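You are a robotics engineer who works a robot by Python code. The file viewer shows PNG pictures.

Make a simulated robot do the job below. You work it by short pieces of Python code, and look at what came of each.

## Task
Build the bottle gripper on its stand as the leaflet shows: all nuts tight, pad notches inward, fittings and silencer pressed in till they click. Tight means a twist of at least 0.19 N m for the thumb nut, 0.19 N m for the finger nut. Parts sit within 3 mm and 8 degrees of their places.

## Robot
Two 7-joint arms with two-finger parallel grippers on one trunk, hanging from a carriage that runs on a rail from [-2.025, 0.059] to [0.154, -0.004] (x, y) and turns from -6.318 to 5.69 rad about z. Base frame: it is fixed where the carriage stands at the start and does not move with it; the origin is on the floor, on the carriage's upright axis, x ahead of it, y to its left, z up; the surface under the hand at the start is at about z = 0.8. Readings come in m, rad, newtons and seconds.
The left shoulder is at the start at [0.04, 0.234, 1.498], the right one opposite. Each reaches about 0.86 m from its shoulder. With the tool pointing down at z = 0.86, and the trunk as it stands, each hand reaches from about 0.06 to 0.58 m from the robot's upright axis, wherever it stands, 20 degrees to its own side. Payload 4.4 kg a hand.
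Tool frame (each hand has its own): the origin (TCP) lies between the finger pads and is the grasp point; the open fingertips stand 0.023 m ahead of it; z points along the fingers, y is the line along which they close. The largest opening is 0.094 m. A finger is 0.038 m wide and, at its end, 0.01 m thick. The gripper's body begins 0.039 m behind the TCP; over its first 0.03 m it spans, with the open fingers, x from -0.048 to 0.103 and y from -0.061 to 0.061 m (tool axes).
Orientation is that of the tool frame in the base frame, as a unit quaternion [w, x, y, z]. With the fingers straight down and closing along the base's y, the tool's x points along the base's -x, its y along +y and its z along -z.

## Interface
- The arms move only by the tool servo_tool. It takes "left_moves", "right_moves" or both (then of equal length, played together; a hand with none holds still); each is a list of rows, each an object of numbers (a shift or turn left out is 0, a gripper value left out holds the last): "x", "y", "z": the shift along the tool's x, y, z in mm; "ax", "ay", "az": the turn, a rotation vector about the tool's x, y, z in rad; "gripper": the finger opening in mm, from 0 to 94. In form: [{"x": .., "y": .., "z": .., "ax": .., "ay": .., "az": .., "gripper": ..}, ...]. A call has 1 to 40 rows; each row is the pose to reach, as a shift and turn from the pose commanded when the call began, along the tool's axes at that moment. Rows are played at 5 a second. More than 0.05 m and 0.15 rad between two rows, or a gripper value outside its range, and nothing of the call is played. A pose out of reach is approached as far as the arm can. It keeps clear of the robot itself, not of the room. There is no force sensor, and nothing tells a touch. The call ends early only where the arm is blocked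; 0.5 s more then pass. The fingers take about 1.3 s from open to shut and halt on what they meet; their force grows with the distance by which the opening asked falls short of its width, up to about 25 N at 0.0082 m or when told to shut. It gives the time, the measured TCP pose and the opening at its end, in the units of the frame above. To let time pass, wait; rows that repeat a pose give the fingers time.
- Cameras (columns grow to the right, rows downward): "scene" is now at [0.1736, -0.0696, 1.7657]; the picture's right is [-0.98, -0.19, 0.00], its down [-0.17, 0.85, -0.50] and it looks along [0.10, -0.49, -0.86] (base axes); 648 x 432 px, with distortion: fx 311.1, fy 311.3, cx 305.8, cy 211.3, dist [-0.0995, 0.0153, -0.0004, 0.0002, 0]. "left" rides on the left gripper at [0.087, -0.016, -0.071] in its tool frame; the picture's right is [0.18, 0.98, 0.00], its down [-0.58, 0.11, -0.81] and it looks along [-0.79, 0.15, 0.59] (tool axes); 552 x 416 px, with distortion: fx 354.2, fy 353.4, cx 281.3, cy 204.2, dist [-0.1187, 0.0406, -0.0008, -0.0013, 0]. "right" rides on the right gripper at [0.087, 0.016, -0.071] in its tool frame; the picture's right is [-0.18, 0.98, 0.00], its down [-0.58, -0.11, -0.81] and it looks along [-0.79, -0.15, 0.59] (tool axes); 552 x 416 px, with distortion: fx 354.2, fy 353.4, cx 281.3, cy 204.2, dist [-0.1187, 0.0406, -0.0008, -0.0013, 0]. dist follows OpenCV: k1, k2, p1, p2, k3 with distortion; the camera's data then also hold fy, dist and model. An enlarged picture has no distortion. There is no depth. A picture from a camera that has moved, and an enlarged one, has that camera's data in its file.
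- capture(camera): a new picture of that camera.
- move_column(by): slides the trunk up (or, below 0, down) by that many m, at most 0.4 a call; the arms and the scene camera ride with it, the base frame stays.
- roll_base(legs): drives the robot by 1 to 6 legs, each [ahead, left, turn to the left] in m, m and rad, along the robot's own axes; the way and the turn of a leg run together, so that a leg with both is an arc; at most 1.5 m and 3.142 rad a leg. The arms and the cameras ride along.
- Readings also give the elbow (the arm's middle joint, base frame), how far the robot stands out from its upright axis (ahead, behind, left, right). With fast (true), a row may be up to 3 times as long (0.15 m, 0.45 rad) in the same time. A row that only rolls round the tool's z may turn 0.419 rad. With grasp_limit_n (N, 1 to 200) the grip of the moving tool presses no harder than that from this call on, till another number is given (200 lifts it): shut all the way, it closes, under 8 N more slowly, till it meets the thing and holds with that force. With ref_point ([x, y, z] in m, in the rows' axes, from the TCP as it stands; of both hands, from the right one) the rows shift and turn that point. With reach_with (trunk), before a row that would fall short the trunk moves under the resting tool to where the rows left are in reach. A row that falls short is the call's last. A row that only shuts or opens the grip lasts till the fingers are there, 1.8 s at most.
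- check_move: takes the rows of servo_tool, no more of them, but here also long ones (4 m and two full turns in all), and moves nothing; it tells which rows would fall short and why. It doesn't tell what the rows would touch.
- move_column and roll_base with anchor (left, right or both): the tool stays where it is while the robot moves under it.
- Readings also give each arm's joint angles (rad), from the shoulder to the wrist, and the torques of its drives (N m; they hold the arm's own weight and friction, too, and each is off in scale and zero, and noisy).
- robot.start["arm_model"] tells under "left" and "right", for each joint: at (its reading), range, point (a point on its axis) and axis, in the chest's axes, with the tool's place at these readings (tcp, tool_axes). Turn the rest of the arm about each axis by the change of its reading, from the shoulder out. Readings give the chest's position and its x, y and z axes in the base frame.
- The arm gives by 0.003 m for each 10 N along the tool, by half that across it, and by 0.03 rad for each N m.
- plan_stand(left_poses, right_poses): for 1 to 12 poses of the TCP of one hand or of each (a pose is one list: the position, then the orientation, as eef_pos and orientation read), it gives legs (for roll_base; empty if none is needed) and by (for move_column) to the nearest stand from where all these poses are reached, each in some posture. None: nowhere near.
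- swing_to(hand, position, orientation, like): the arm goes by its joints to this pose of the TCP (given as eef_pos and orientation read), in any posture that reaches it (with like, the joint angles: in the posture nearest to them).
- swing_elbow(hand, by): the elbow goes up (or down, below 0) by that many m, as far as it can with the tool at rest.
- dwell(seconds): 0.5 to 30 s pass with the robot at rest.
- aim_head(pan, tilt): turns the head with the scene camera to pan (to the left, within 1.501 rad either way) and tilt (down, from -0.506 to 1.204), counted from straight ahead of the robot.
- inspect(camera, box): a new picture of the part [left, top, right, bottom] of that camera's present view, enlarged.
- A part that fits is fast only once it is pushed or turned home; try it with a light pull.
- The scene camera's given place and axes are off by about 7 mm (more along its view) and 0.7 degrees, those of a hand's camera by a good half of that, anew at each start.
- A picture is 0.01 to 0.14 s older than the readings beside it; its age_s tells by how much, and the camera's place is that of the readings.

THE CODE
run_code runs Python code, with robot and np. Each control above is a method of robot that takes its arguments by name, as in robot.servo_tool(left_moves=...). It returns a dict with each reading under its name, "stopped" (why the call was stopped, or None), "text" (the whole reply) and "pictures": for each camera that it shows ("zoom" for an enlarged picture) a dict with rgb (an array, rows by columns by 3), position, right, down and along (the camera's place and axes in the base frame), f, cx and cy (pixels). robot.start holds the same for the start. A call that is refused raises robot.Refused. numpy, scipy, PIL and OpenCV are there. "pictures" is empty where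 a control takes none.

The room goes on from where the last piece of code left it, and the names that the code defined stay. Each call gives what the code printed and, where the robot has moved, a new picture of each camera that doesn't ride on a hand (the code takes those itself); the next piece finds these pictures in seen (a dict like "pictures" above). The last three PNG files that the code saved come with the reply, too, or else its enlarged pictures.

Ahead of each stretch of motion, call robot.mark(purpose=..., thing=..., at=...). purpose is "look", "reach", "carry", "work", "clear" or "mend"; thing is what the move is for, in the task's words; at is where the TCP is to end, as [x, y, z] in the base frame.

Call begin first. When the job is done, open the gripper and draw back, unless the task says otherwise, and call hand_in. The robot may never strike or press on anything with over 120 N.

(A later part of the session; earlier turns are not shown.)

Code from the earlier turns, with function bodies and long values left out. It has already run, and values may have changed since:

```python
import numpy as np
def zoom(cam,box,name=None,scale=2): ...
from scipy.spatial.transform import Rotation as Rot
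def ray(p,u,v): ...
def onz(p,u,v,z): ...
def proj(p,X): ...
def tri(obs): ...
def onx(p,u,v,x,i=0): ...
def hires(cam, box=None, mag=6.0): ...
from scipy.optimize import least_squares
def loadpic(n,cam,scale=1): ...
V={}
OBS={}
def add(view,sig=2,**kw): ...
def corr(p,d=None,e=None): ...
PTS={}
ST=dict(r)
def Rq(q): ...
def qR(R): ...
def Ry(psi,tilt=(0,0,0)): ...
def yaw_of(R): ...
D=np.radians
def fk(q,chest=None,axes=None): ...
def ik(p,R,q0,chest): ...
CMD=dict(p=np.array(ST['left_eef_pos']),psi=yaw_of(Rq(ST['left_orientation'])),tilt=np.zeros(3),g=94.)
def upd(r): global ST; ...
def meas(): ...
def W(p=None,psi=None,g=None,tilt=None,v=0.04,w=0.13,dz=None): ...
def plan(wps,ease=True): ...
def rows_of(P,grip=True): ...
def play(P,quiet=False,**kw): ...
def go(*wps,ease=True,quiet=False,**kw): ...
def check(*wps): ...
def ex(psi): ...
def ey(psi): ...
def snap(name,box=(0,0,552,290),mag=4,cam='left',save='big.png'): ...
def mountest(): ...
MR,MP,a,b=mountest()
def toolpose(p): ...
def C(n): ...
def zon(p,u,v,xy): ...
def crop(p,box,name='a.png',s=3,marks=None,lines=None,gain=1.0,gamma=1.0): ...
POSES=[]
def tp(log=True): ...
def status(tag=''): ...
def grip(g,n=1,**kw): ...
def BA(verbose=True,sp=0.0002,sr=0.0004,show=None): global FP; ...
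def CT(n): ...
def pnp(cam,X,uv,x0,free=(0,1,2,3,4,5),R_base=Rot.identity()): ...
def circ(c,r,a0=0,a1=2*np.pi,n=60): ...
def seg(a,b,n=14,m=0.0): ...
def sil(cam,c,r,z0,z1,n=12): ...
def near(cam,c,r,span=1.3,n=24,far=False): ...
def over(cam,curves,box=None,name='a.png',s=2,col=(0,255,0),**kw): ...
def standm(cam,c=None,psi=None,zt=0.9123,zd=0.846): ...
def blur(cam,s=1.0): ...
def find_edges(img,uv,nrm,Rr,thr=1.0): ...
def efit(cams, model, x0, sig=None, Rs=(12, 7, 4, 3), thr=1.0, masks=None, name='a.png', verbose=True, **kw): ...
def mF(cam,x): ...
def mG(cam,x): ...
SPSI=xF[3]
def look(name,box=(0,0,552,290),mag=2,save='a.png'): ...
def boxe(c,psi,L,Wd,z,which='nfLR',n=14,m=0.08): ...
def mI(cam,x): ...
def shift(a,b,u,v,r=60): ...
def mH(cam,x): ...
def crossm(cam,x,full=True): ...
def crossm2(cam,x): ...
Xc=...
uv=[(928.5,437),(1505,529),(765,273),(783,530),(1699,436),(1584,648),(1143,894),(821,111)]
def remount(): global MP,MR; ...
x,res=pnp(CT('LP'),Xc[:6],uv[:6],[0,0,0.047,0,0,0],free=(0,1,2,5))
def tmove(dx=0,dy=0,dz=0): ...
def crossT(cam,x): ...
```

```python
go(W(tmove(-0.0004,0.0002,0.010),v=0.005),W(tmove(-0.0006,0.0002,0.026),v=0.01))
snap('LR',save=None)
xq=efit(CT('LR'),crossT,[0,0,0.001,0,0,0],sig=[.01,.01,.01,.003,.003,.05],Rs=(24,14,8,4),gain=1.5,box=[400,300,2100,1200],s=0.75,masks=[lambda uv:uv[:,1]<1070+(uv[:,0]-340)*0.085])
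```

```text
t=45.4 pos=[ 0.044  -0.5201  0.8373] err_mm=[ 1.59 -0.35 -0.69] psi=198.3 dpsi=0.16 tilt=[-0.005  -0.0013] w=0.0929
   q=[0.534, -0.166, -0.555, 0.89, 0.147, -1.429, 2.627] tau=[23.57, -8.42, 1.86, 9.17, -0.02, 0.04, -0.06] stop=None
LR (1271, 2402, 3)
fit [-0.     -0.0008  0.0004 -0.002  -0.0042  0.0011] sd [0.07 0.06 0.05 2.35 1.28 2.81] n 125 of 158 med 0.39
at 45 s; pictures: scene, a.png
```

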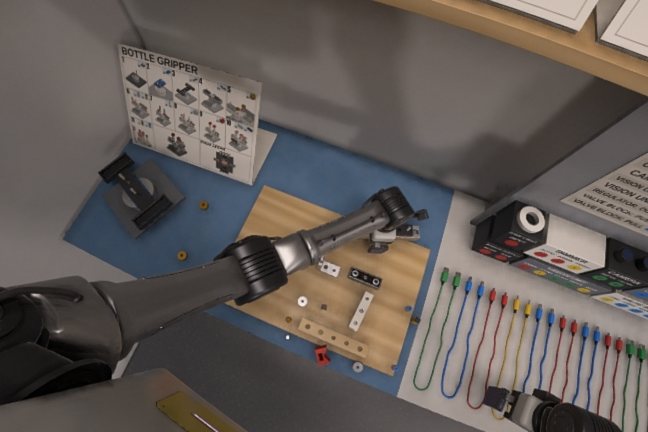

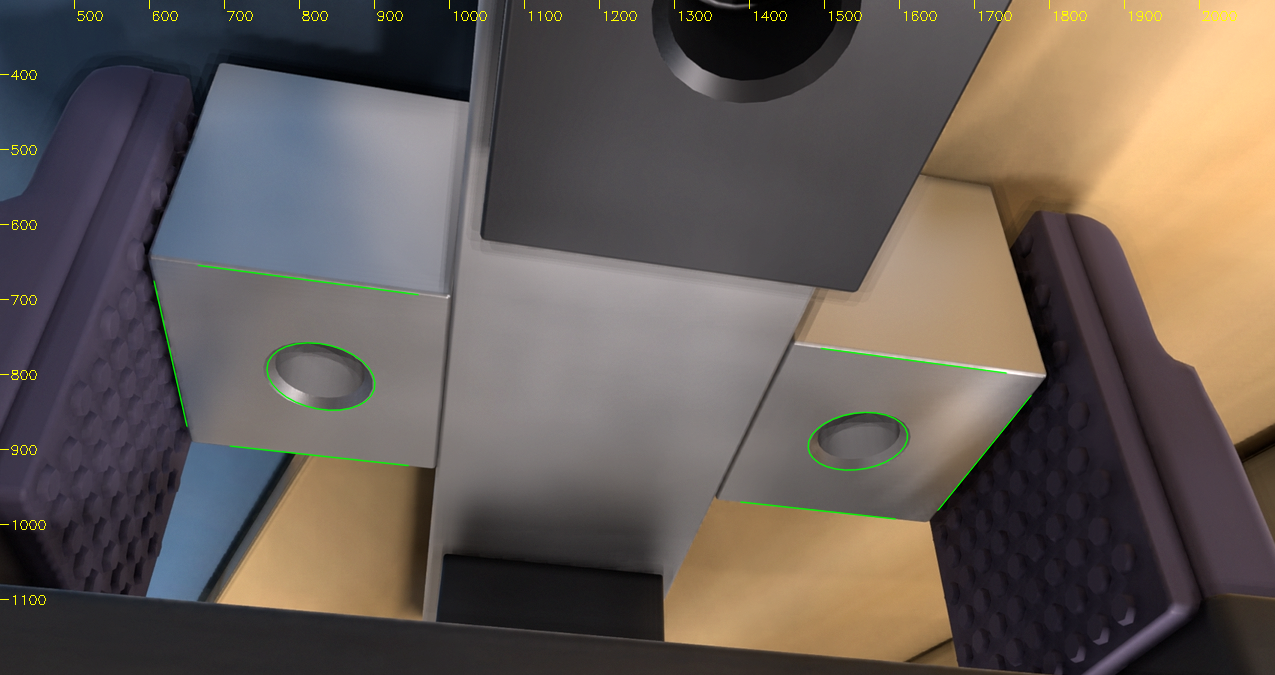

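```python
grip(0)
robot.mark(purpose='carry',thing='cross body',at=[0.6974,-0.384,0.894])
go(W(dz=0.03,v=0.02),W([0.06,-0.518,0.925]),W([0.13,-0.505,0.958],D(202)))
snap('LS',save=None)
msk=[lambda uv:uv[:,1]<1070+(uv[:,0]-340)*0.085]
xq=efit(CT('LS'),crossT,[0,0,0.001,0,0,0],sig=[.01,.01,.01,.003,.05,.05],Rs=(24,14,8,4),gain=1.5,box=[400,300,2100,1200],s=0.75,masks=msk)
```

```text
t=46.7 pos=[ 0.0439 -0.5205  0.8377] err_mm=[ 1.56 -0.74 -0.26] psi=198.3 dpsi=0.17 tilt=[-0.0035  0.0005] w=0.0897
   q=[0.534, -0.166, -0.553, 0.89, 0.148, -1.429, 2.625] tau=[23.1, -8.13, 1.33, 9.36, -0.03, 0.23, -0.06] stop=None
 t=49.2 pos=[ 0.1285 -0.5044  0.9589] err_mm=[-1.49  0.57  0.88] psi=202.0 dpsi=-0.06 tilt=[-0.0029 -0.0012] w=0.0897
   q=[0.41, 0.026, -0.489, 1.55, 0.216, -1.897, 2.663] tau=[25.47, -6.0, 3.26, 10.85, 0.04, 0.15, -0.12] stop=None
LS (1271, 2402, 3)
fit [-0.0002  0.0002  0.0009  0.0004 -0.0059  0.0035] sd [0.08 0.06 0.06 1.99 1.35 2.45] n 119 of 158 med 0.4
at 49 s; pictures: scene, a.png
```

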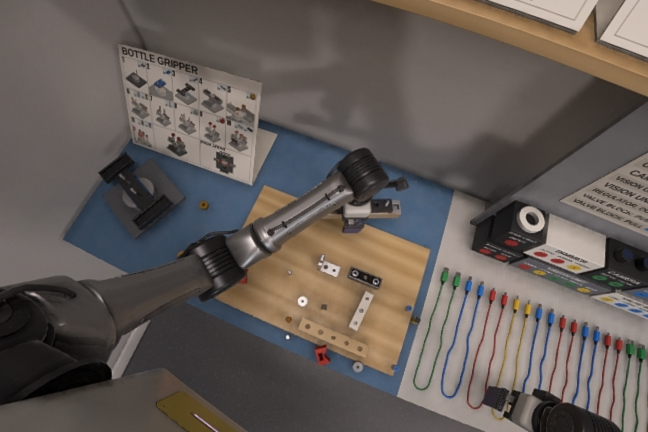

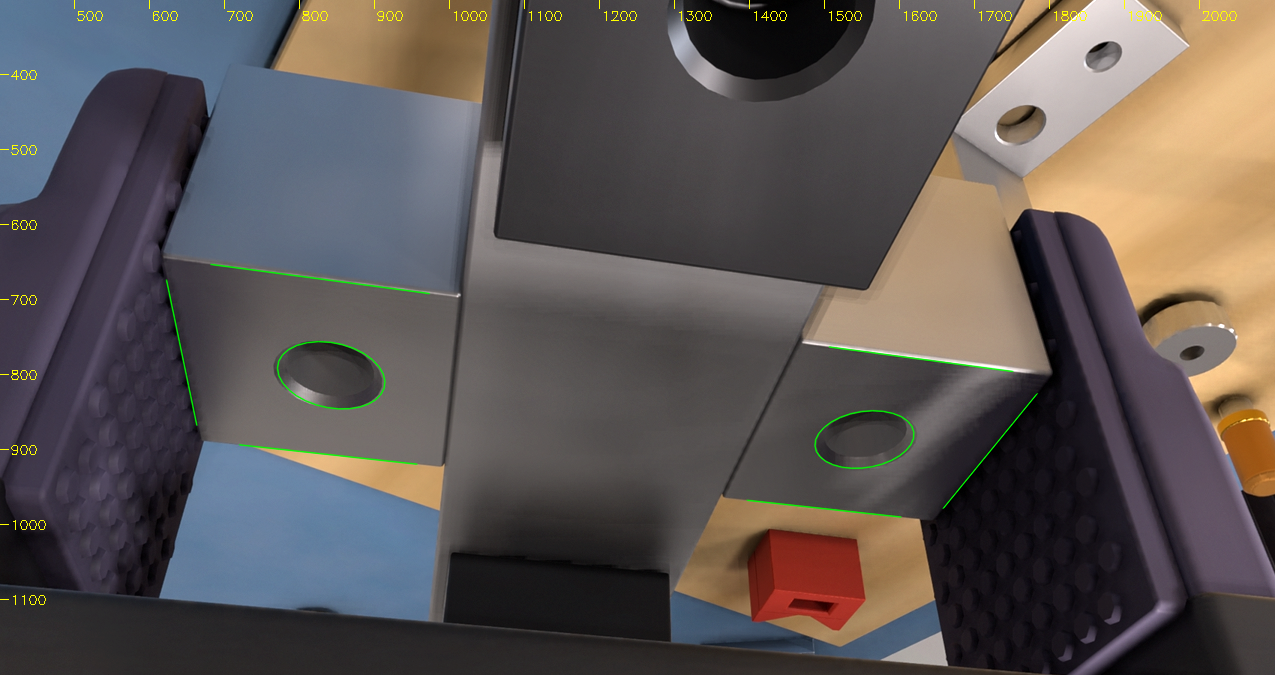

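```python
SCMD=np.array([0.6964,-0.3822,0.912]); tps=SPSI+np.pi/2+0.0035
wp=[W([0.42,-0.425,0.96],D(222)),W([0.66,-0.387,0.96],tps),W([SCMD[0],SCMD[1],0.953],v=0.03),W(dz=-0.006,v=0.01)]
check(*wp); go(*wp)
snap('LT');
```

```text
17 every row is in reach
 t=53.2 pos=[ 0.6953 -0.3823  0.945 ] err_mm=[-1.15 -0.12 -2.  ] psi=245.5 dpsi=0.09 tilt=[-0.0001 -0.0039] w=0.0897
   q=[-0.295, 0.59, 0.607, 1.686, 0.653, -1.726, 2.485] tau=[6.72, 23.57, 8.55, 9.56, 0.1, -0.03, -0.07] stop=None
LT (1271, 2402, 3)
at 53 s; pictures: scene
```

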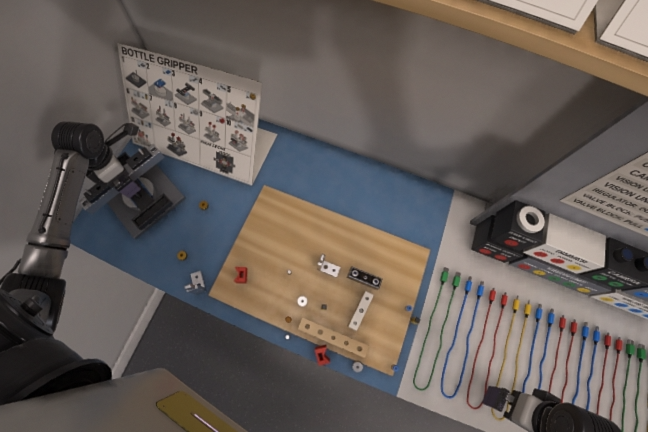

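View /workdir/runs/start0/big.png

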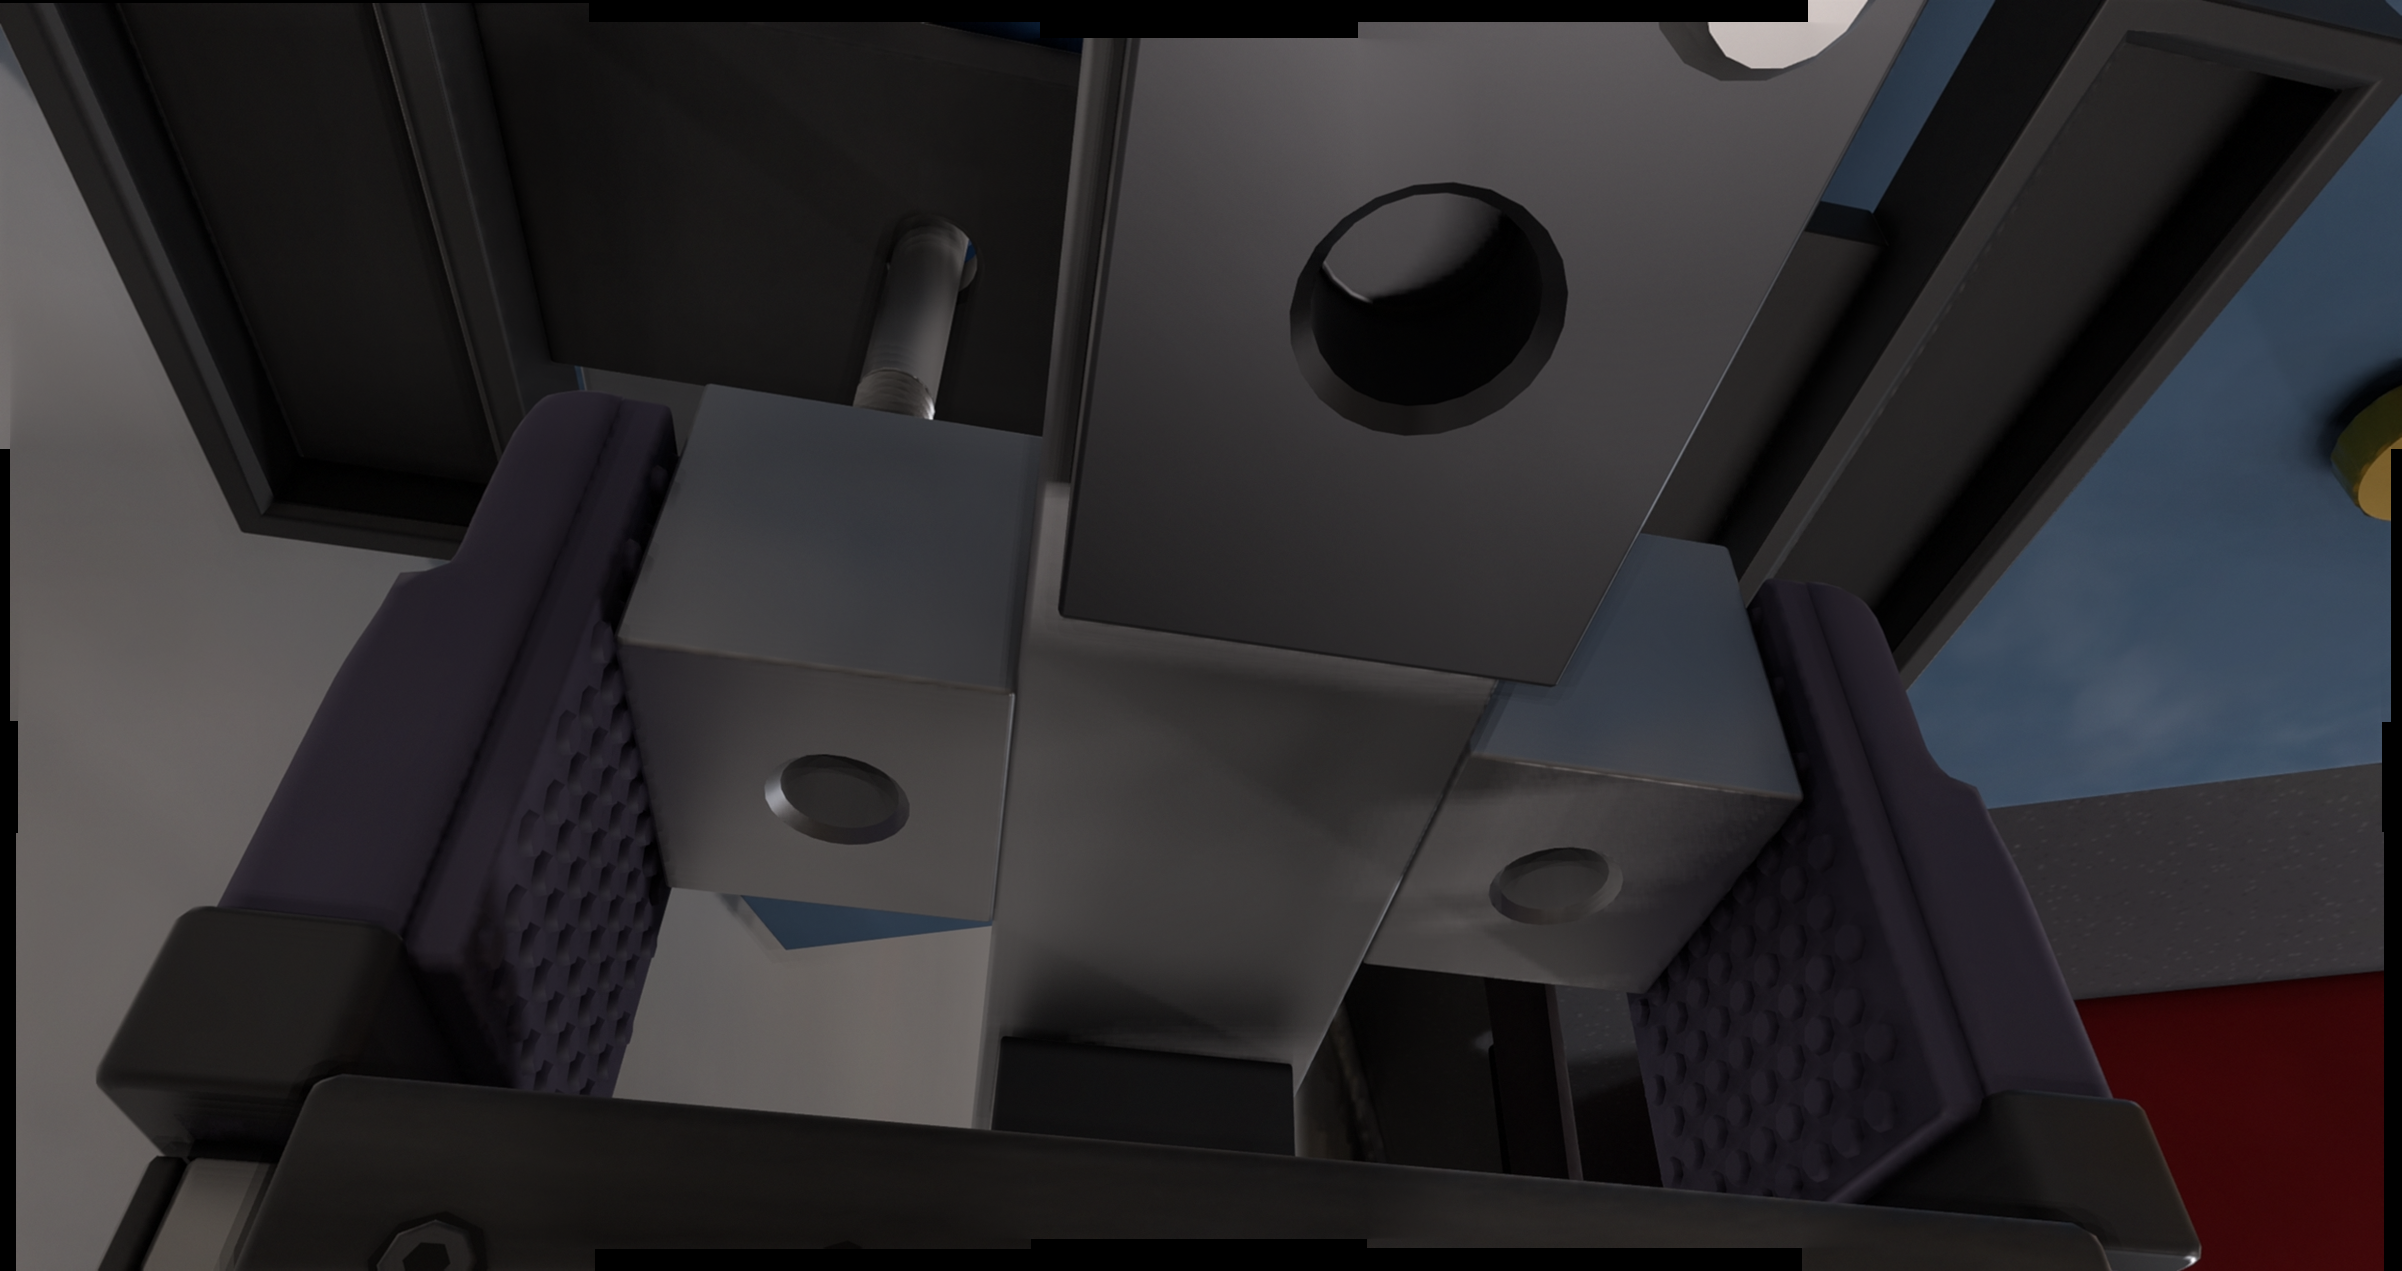

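```python
_snap=snap
def snap(name,*a,**k):
    p=_snap(name,*a,**k); p['cmd']={k_:np.copy(v) for k_,v in CMD.items()}; return p
V['LT']['cmd']={k_:np.copy(v) for k_,v in CMD.items()}
def CC(n):
    # hand camera placed by the commanded pose
    p=V[n]; c=CT(p); Rt=Ry(float(p['cmd']['psi']),p['cmd']['tilt']); q=dict(c)
    q.update(position=Rt.apply(c['position'])+p['cmd']['p'],right=Rt.apply(c['right']),down=Rt.apply(c['down']),along=Rt.apply(c['along'])); return q
def mT(cam,x):
    c=x[:3]; q=c-0.03*ex(x[3]); zH=c[2]-0.0485
    out=sil(cam,q,0.0037,zH+0.008,c[2]-0.021,20)+[near(cam,[q[0],q[1],c[2]-0.0197],0.0037,1.1),circ([q[0],q[1],zH],0.0056,n=30)]
    P=lambda a,b,z=0:np.array([c[0],c[1],zH+z])+a*ex(x[3])+b*ey(x[3])
    out+=[seg(P(-0.074,0.022),P(-0.05,0.022),14),seg(P(-0.035,-0.022),P(-0.02,-0.022),10),seg(P(0.068,0.022),P(0.074,0.022),6)]
    return out
over(CC('LT'),mT(CC('LT'),[*SCMD,SPSI]),[500,0,1200,500],'b.png',1.8,gain=3,gamma=0.8)
xT=efit(CC('LT'),mT,[*SCMD,SPSI],sig=[.01,.01,.001,.003],Rs=(12,8,4),thr=0.4,box=[500,0,1200,500],s=1.8,gain=3,gamma=0.8)
```

```text
fit [ 0.6964 -0.3835  0.9132  2.7137] sd [0.09 0.13 0.26 1.  ] n 90 of 124 med 0.76
at 53 s; pictures: b.png, a.png
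```

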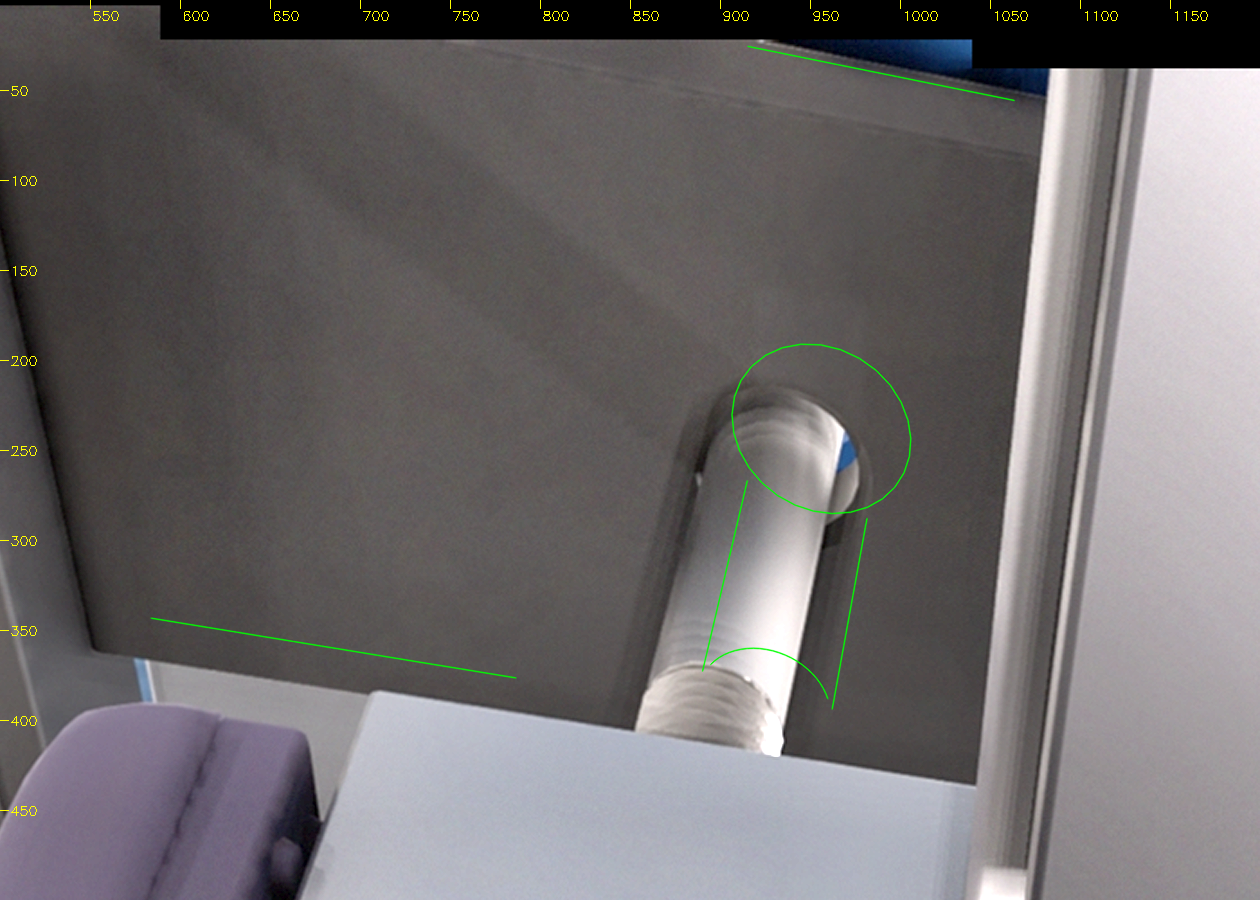

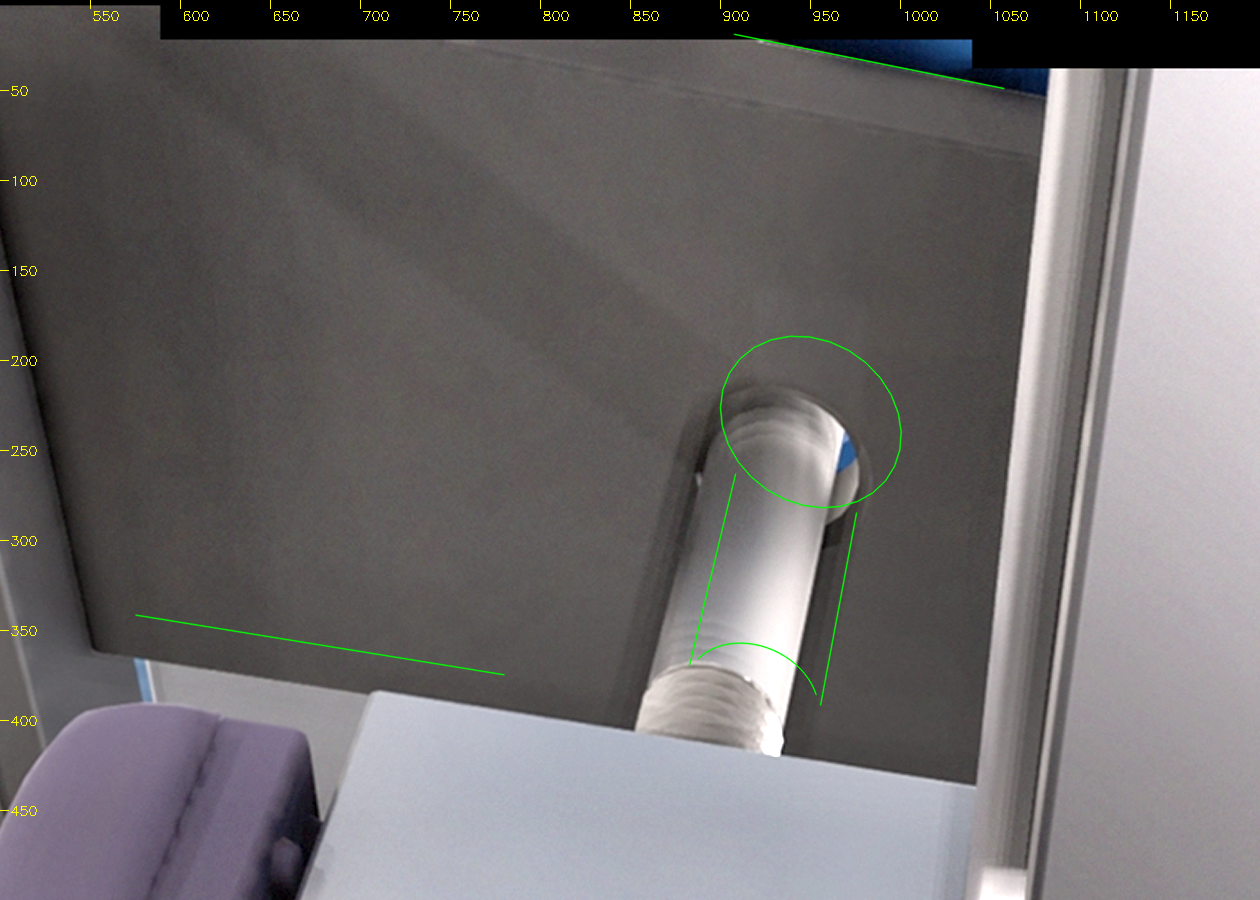

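```python
def pfit(cams,model,marks,x0,sig,verbose=True):
    # marks: per camera a list of (curve index or 3D-point curve, (u,v)); distance to the projected curve
    if isinstance(cams,dict): cams=[cams]; marks=[marks]
    x0=np.array(x0,float); sig=np.array(sig,float)
    def f(x):
        res=[]
        for cam,mk in zip(cams,marks):
            cs=model(cam,x)
            for i,q in mk:
                uv=proj(cam,cs[i]); q=np.array(q,float)
                if len(uv)==1: res+=list(uv[0]-q); continue
                a,b=uv[:-1],uv[1:]; d=b-a; t=((q-a)*d).sum(1)/(d*d).sum(1); tc=np.clip(t,0,1)
                k=np.argmin(np.linalg.norm(a+tc[:,None]*d-q,axis=1)); res.append((d[k,0]*(q-a[k])[1]-d[k,1]*(q-a[k])[0])/np.linalg.norm(d[k]))
        return np.concatenate([np.array(res)/1.5,(x-x0)/sig])
    s=least_squares(f,x0,x_scale=np.minimum(sig,0.001),loss='soft_l1'); sd=np.sqrt(np.diag(np.linalg.inv(s.jac.T@s.jac)))
    if verbose: print('pfit',s.x.round(5),'sd',(sd*1000).round(2),'res',(s.fun[:-len(x0)]*1.5).round(1))
    return s.x
def mT2(cam,x):
    c=x[:3]; q=c-0.03*ex(x[3]); zH=c[2]-0.0485
    P=lambda a,b,z=0:np.array([c[0],c[1],zH+z])+a*ex(x[3])+b*ey(x[3])
    return sil(cam,q,0.0037,zH+0.002,c[2]-0.015,20)+[near(cam,[q[0],q[1],c[2]-0.0197],0.0037,1.3),circ([q[0],q[1],zH],0.0056,n=40),seg(P(-0.076,0.022),P(-0.04,0.022)),seg(P(-0.06,-0.022),P(-0.01,-0.022)),seg(P(-0.076,-0.022),P(-0.076,0.022)),seg(P(0.076,-0.022),P(0.076,0.022)),seg(P(0.06,-0.022),P(0.076,-0.022))]
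cT=CC('LT')
mk=[(0,(873,330)),(1,(950,330)),(2,(888,368)),(2,(920,376)),(3,(983,262)),(3,(925,212)),(4,(600,368)),(4,(700,384)),(5,(800,33)),(5,(1080,87)),(6,(550,360)),(6,(500,130)),(7,(1880,243)),(8,(1810,232))]
print([proj(cT,c[len(c)//2]) for c in mT2(cT,[*SCMD,SPSI])[:2]])
xT=pfit(cT,mT2,mk[2:],[*SCMD,SPSI],[.01,.01,.003,.005])
over(cT,mT2(cT,xT),[450,0,1950,500],'a.png',0.9,gain=3,gamma=0.8)
xT2=efit(cT,lambda cam,x:mT2(cam,x)[:7],xT,sig=[.01,.01,.002,.003],Rs=(5,3),thr=0.4,name='b.png',box=[450,0,1150,500],s=1.8,gain=3,gamma=0.8)
```

```text
[array([[901.6566, 321.9742]]), array([[971.0554, 342.9547]])]
pfit [ 0.6998 -0.3807  0.912   2.714 ] sd [0.12 0.13 0.23 1.77] res [12.5 11.3  0.7 -0.7  1.8  1.8  0.5 -0.6  0.4  0.3  0.2  0.5]
fit [ 0.7003 -0.3806  0.9112  2.7193] sd [0.08 0.11 0.15 2.18] n 110 of 146 med 0.62
at 53 s; pictures: a.png, b.png
```

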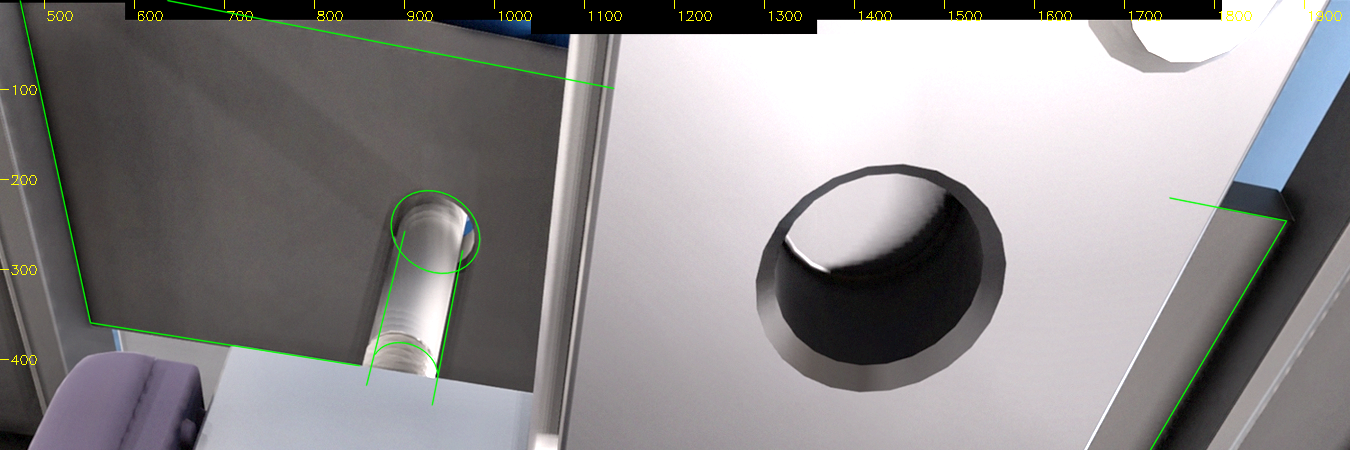

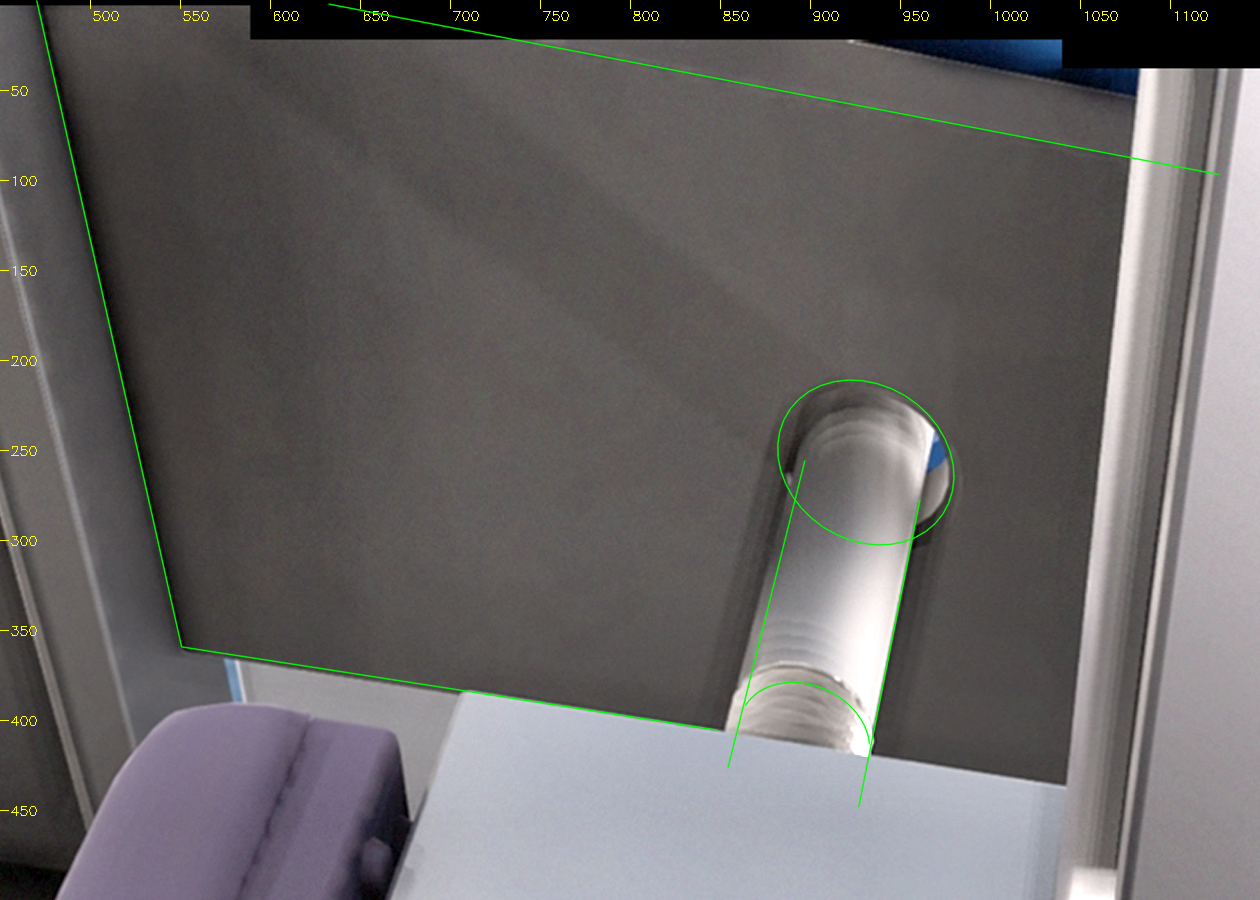

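```python
go(W(CMD['p']+[0.0031,0.0009,-0.0015],v=0.004))
snap('LU',save=None); cU=CC('LU')
def mT2(cam,x):
    c=x[:3]; q=c-0.03*ex(x[3]); zH=c[2]-0.0478
    P=lambda a,b,z=0:np.array([c[0]+x[4],c[1]+x[5],zH+z])+a*ex(x[3])+b*ey(x[3])
    return sil(cam,q,0.0039,zH+0.004,c[2]-0.018,20)+[near(cam,[q[0],q[1],c[2]-0.0199],0.0039,1.3),seg(P(-0.076,0.022),P(-0.05,0.022)),seg(P(-0.04,-0.022),P(-0.02,-0.022)),seg(P(-0.076,-0.018),P(-0.076,0.022)),seg(P(0.076,-0.02),P(0.076,0.01)),seg(P(0.069,-0.022),P(0.076,-0.022))]
xU=efit(cU,mT2,[0.6997,-0.381,0.912,SPSI,0,0],sig=[.01,.01,.002,.003,.0003,.0003],Rs=(14,8,5,3),thr=0.4,name='b.png',box=[450,0,1150,500],s=1.8,gain=3,gamma=0.8)
print((xU[:3]-CMD['p'])*1000)
SE=snap('SE',[95,150,250,260],6,'scene',save=None)
over(C('SE'),[circ(onz(C('SC'),u,v,0.815),0.002) for u,v in[(424,70),(104,300),(317,565),(640,307),(760,358),(624,667)]],[0,0,900,720],'a.png',1.3);
```

```text
t=53.7 pos=[ 0.6979 -0.3827  0.9444] err_mm=[-1.59 -1.36 -1.15] psi=245.5 dpsi=-0.02 tilt=[-0.0015 -0.0024] w=0.0897
   q=[-0.297, 0.593, 0.613, 1.676, 0.656, -1.721, 2.477] tau=[5.79, 24.28, 8.87, 9.67, 0.04, 0.03, -0.02] stop=None
LU (1271, 2402, 3)
fit [ 0.6991 -0.3816  0.9116  2.714  -0.0003  0.0008] sd [0.04 0.06 0.07 0.44 0.05 0.05] n 133 of 134 med 0.34
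[ -0.3801  -0.3436 -33.9106]
SE (714, 996, 3)
at 54 s; pictures: scene, b.png, a.png
```

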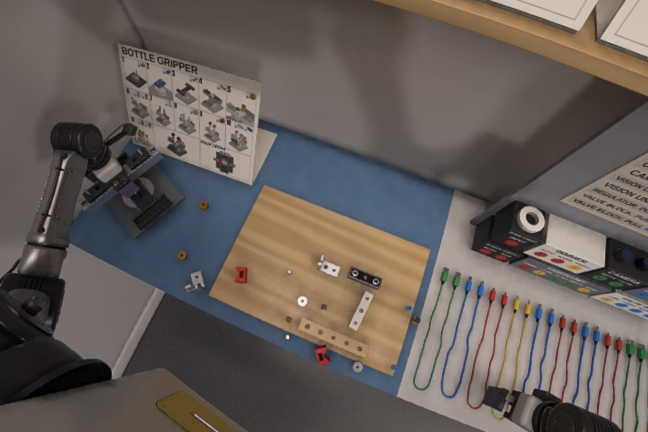

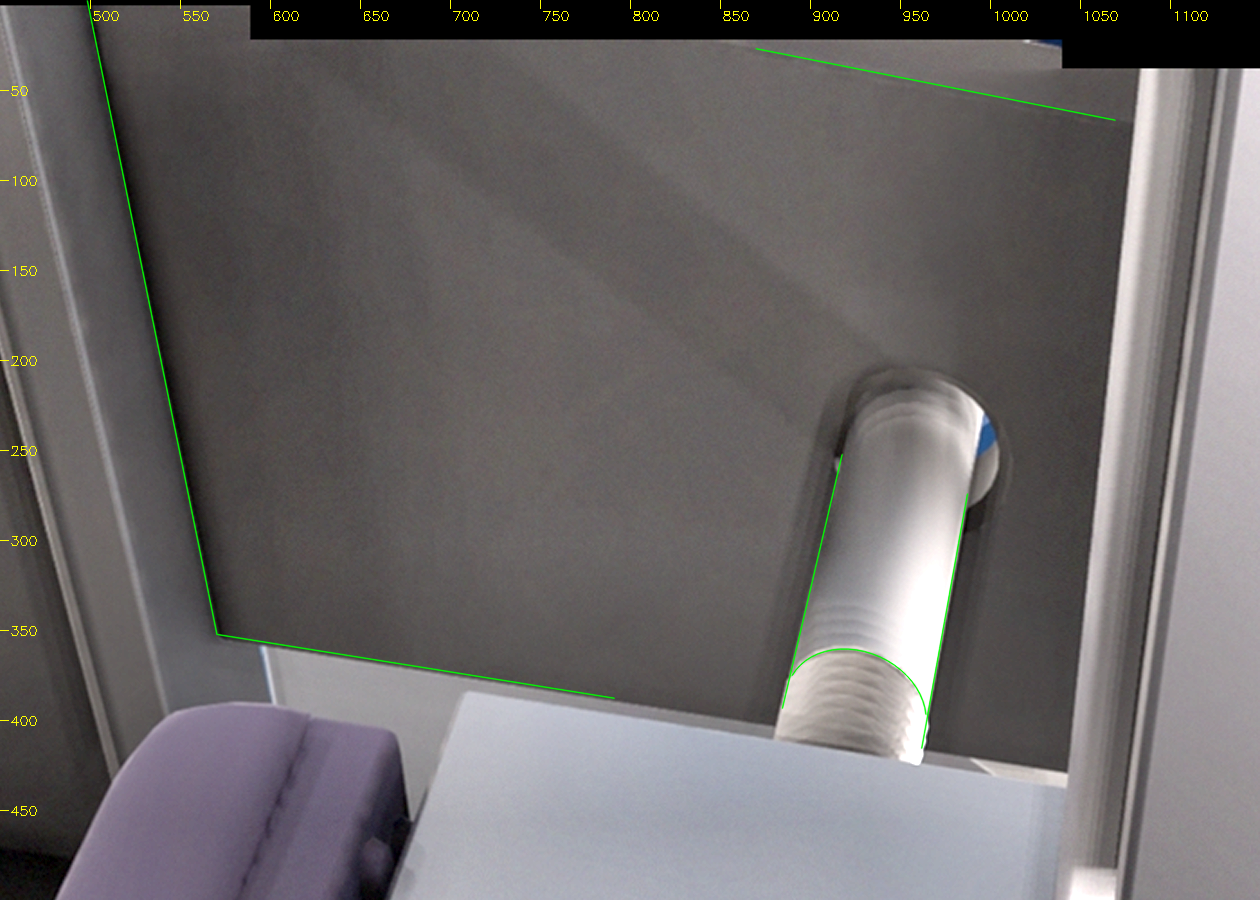

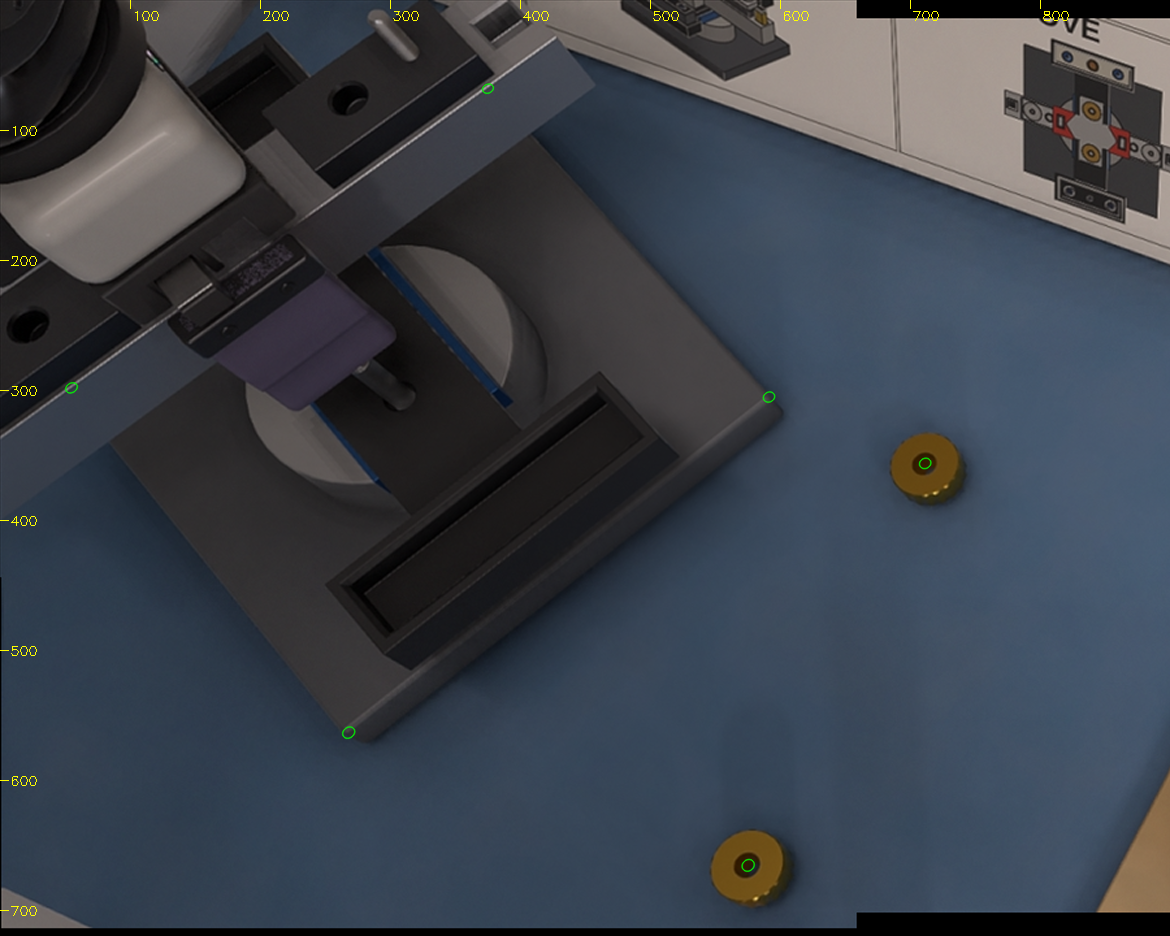

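```python
go(W(CMD['p']+[-0.0003,-0.0002,-0.014],v=0.004))
snap('LV',save=None)
xq=efit(CT('LV'),crossT,[0,0,0.001,0,0,0],sig=[.01,.01,.01,.003,.05,.05],Rs=(24,14,8,4),gain=2,box=[400,100,2100,1200],s=0.75,masks=msk)
xV=efit(CC('LV'),lambda c,x:mT2(c,x)[4:],xU,sig=[.01,.01,.003,.003,.00003,.00003],Rs=(14,8,5,3),thr=0.4,name='b.png',box=[450,0,1150,500],s=1.5,gain=3,gamma=0.8)
```

```text
t=54.9 pos=[ 0.6976 -0.3816  0.9311] err_mm=[-1.57 -0.06 -0.44] psi=245.5 dpsi=0.05 tilt=[ 0.0009 -0.0027] w=0.0897
   q=[-0.291, 0.583, 0.6, 1.646, 0.642, -1.689, 2.464] tau=[6.77, 23.6, 8.68, 9.57, -0.01, 0.07, -0.08] stop=None
LV (1271, 2402, 3)
fit [-0.0001  0.0004  0.0008  0.007  -0.0091  0.015 ] sd [0.11 0.05 0.08 2.25 1.75 2.95] n 116 of 158 med 0.54
fit [ 0.6987 -0.382   0.9105  2.7125 -0.0003  0.0008] sd [0.05 0.05 0.07 0.49 0.03 0.03] n 56 of 56 med 0.26
at 55 s; pictures: scene, a.png, b.png
```

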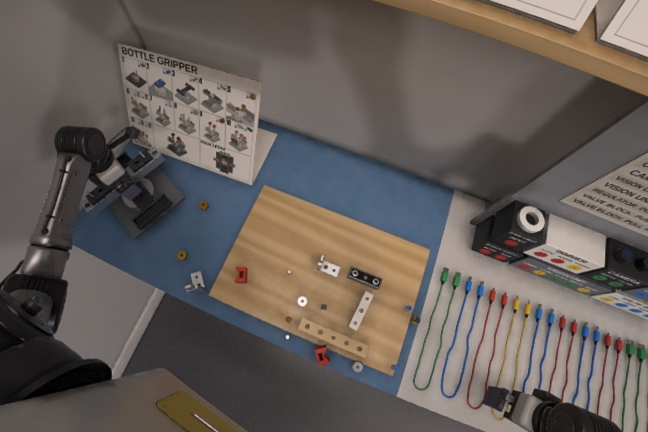

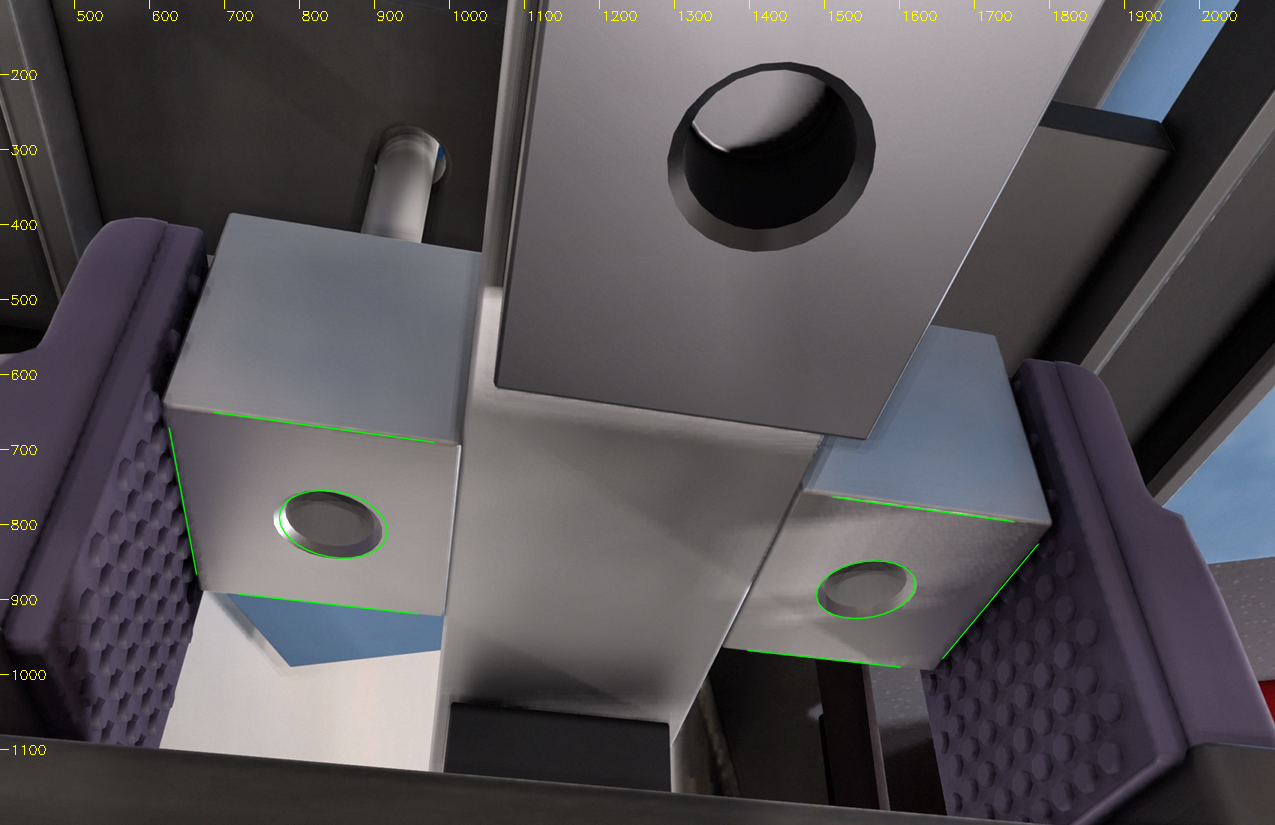

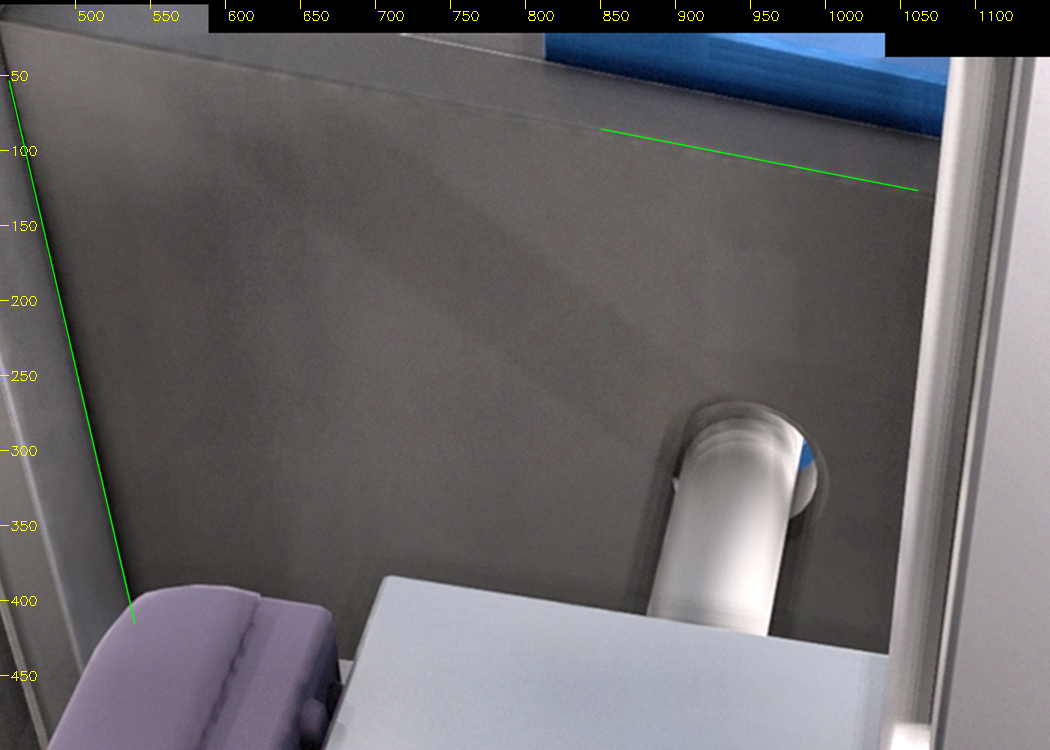

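```python
go(W([0.6989,-0.3817,0.902],v=0.012),W([0.6989,-0.3817,0.8925],v=0.005))
robot.mark(purpose='clear',thing='cross body',at=[0.6989,-0.3817,0.95])
grip(94)
snap('LW');
```

```text
t=56.4 pos=[ 0.6981 -0.3826  0.8943] err_mm=[-0.79 -0.88  1.75] psi=245.5 dpsi=-0.05 tilt=[-0.0002 -0.002 ] w=0.0897
   q=[-0.276, 0.564, 0.553, 1.553, 0.62, -1.593, 2.44] tau=[5.27, 21.82, 7.55, 9.27, 0.13, 0.12, -0.02] stop=None
 t=57.2 pos=[ 0.6982 -0.3815  0.8934] err_mm=[-0.73  0.19  0.94] psi=245.5 dpsi=0.06 tilt=[-0.0012 -0.0006] w=0.094
   q=[-0.274, 0.564, 0.552, 1.55, 0.618, -1.592, 2.438] tau=[4.23, 20.29, 6.37, 7.82, -0.03, 0.05, -0.07] stop=None
LW (1271, 2402, 3)
at 57 s; pictures: scene
```

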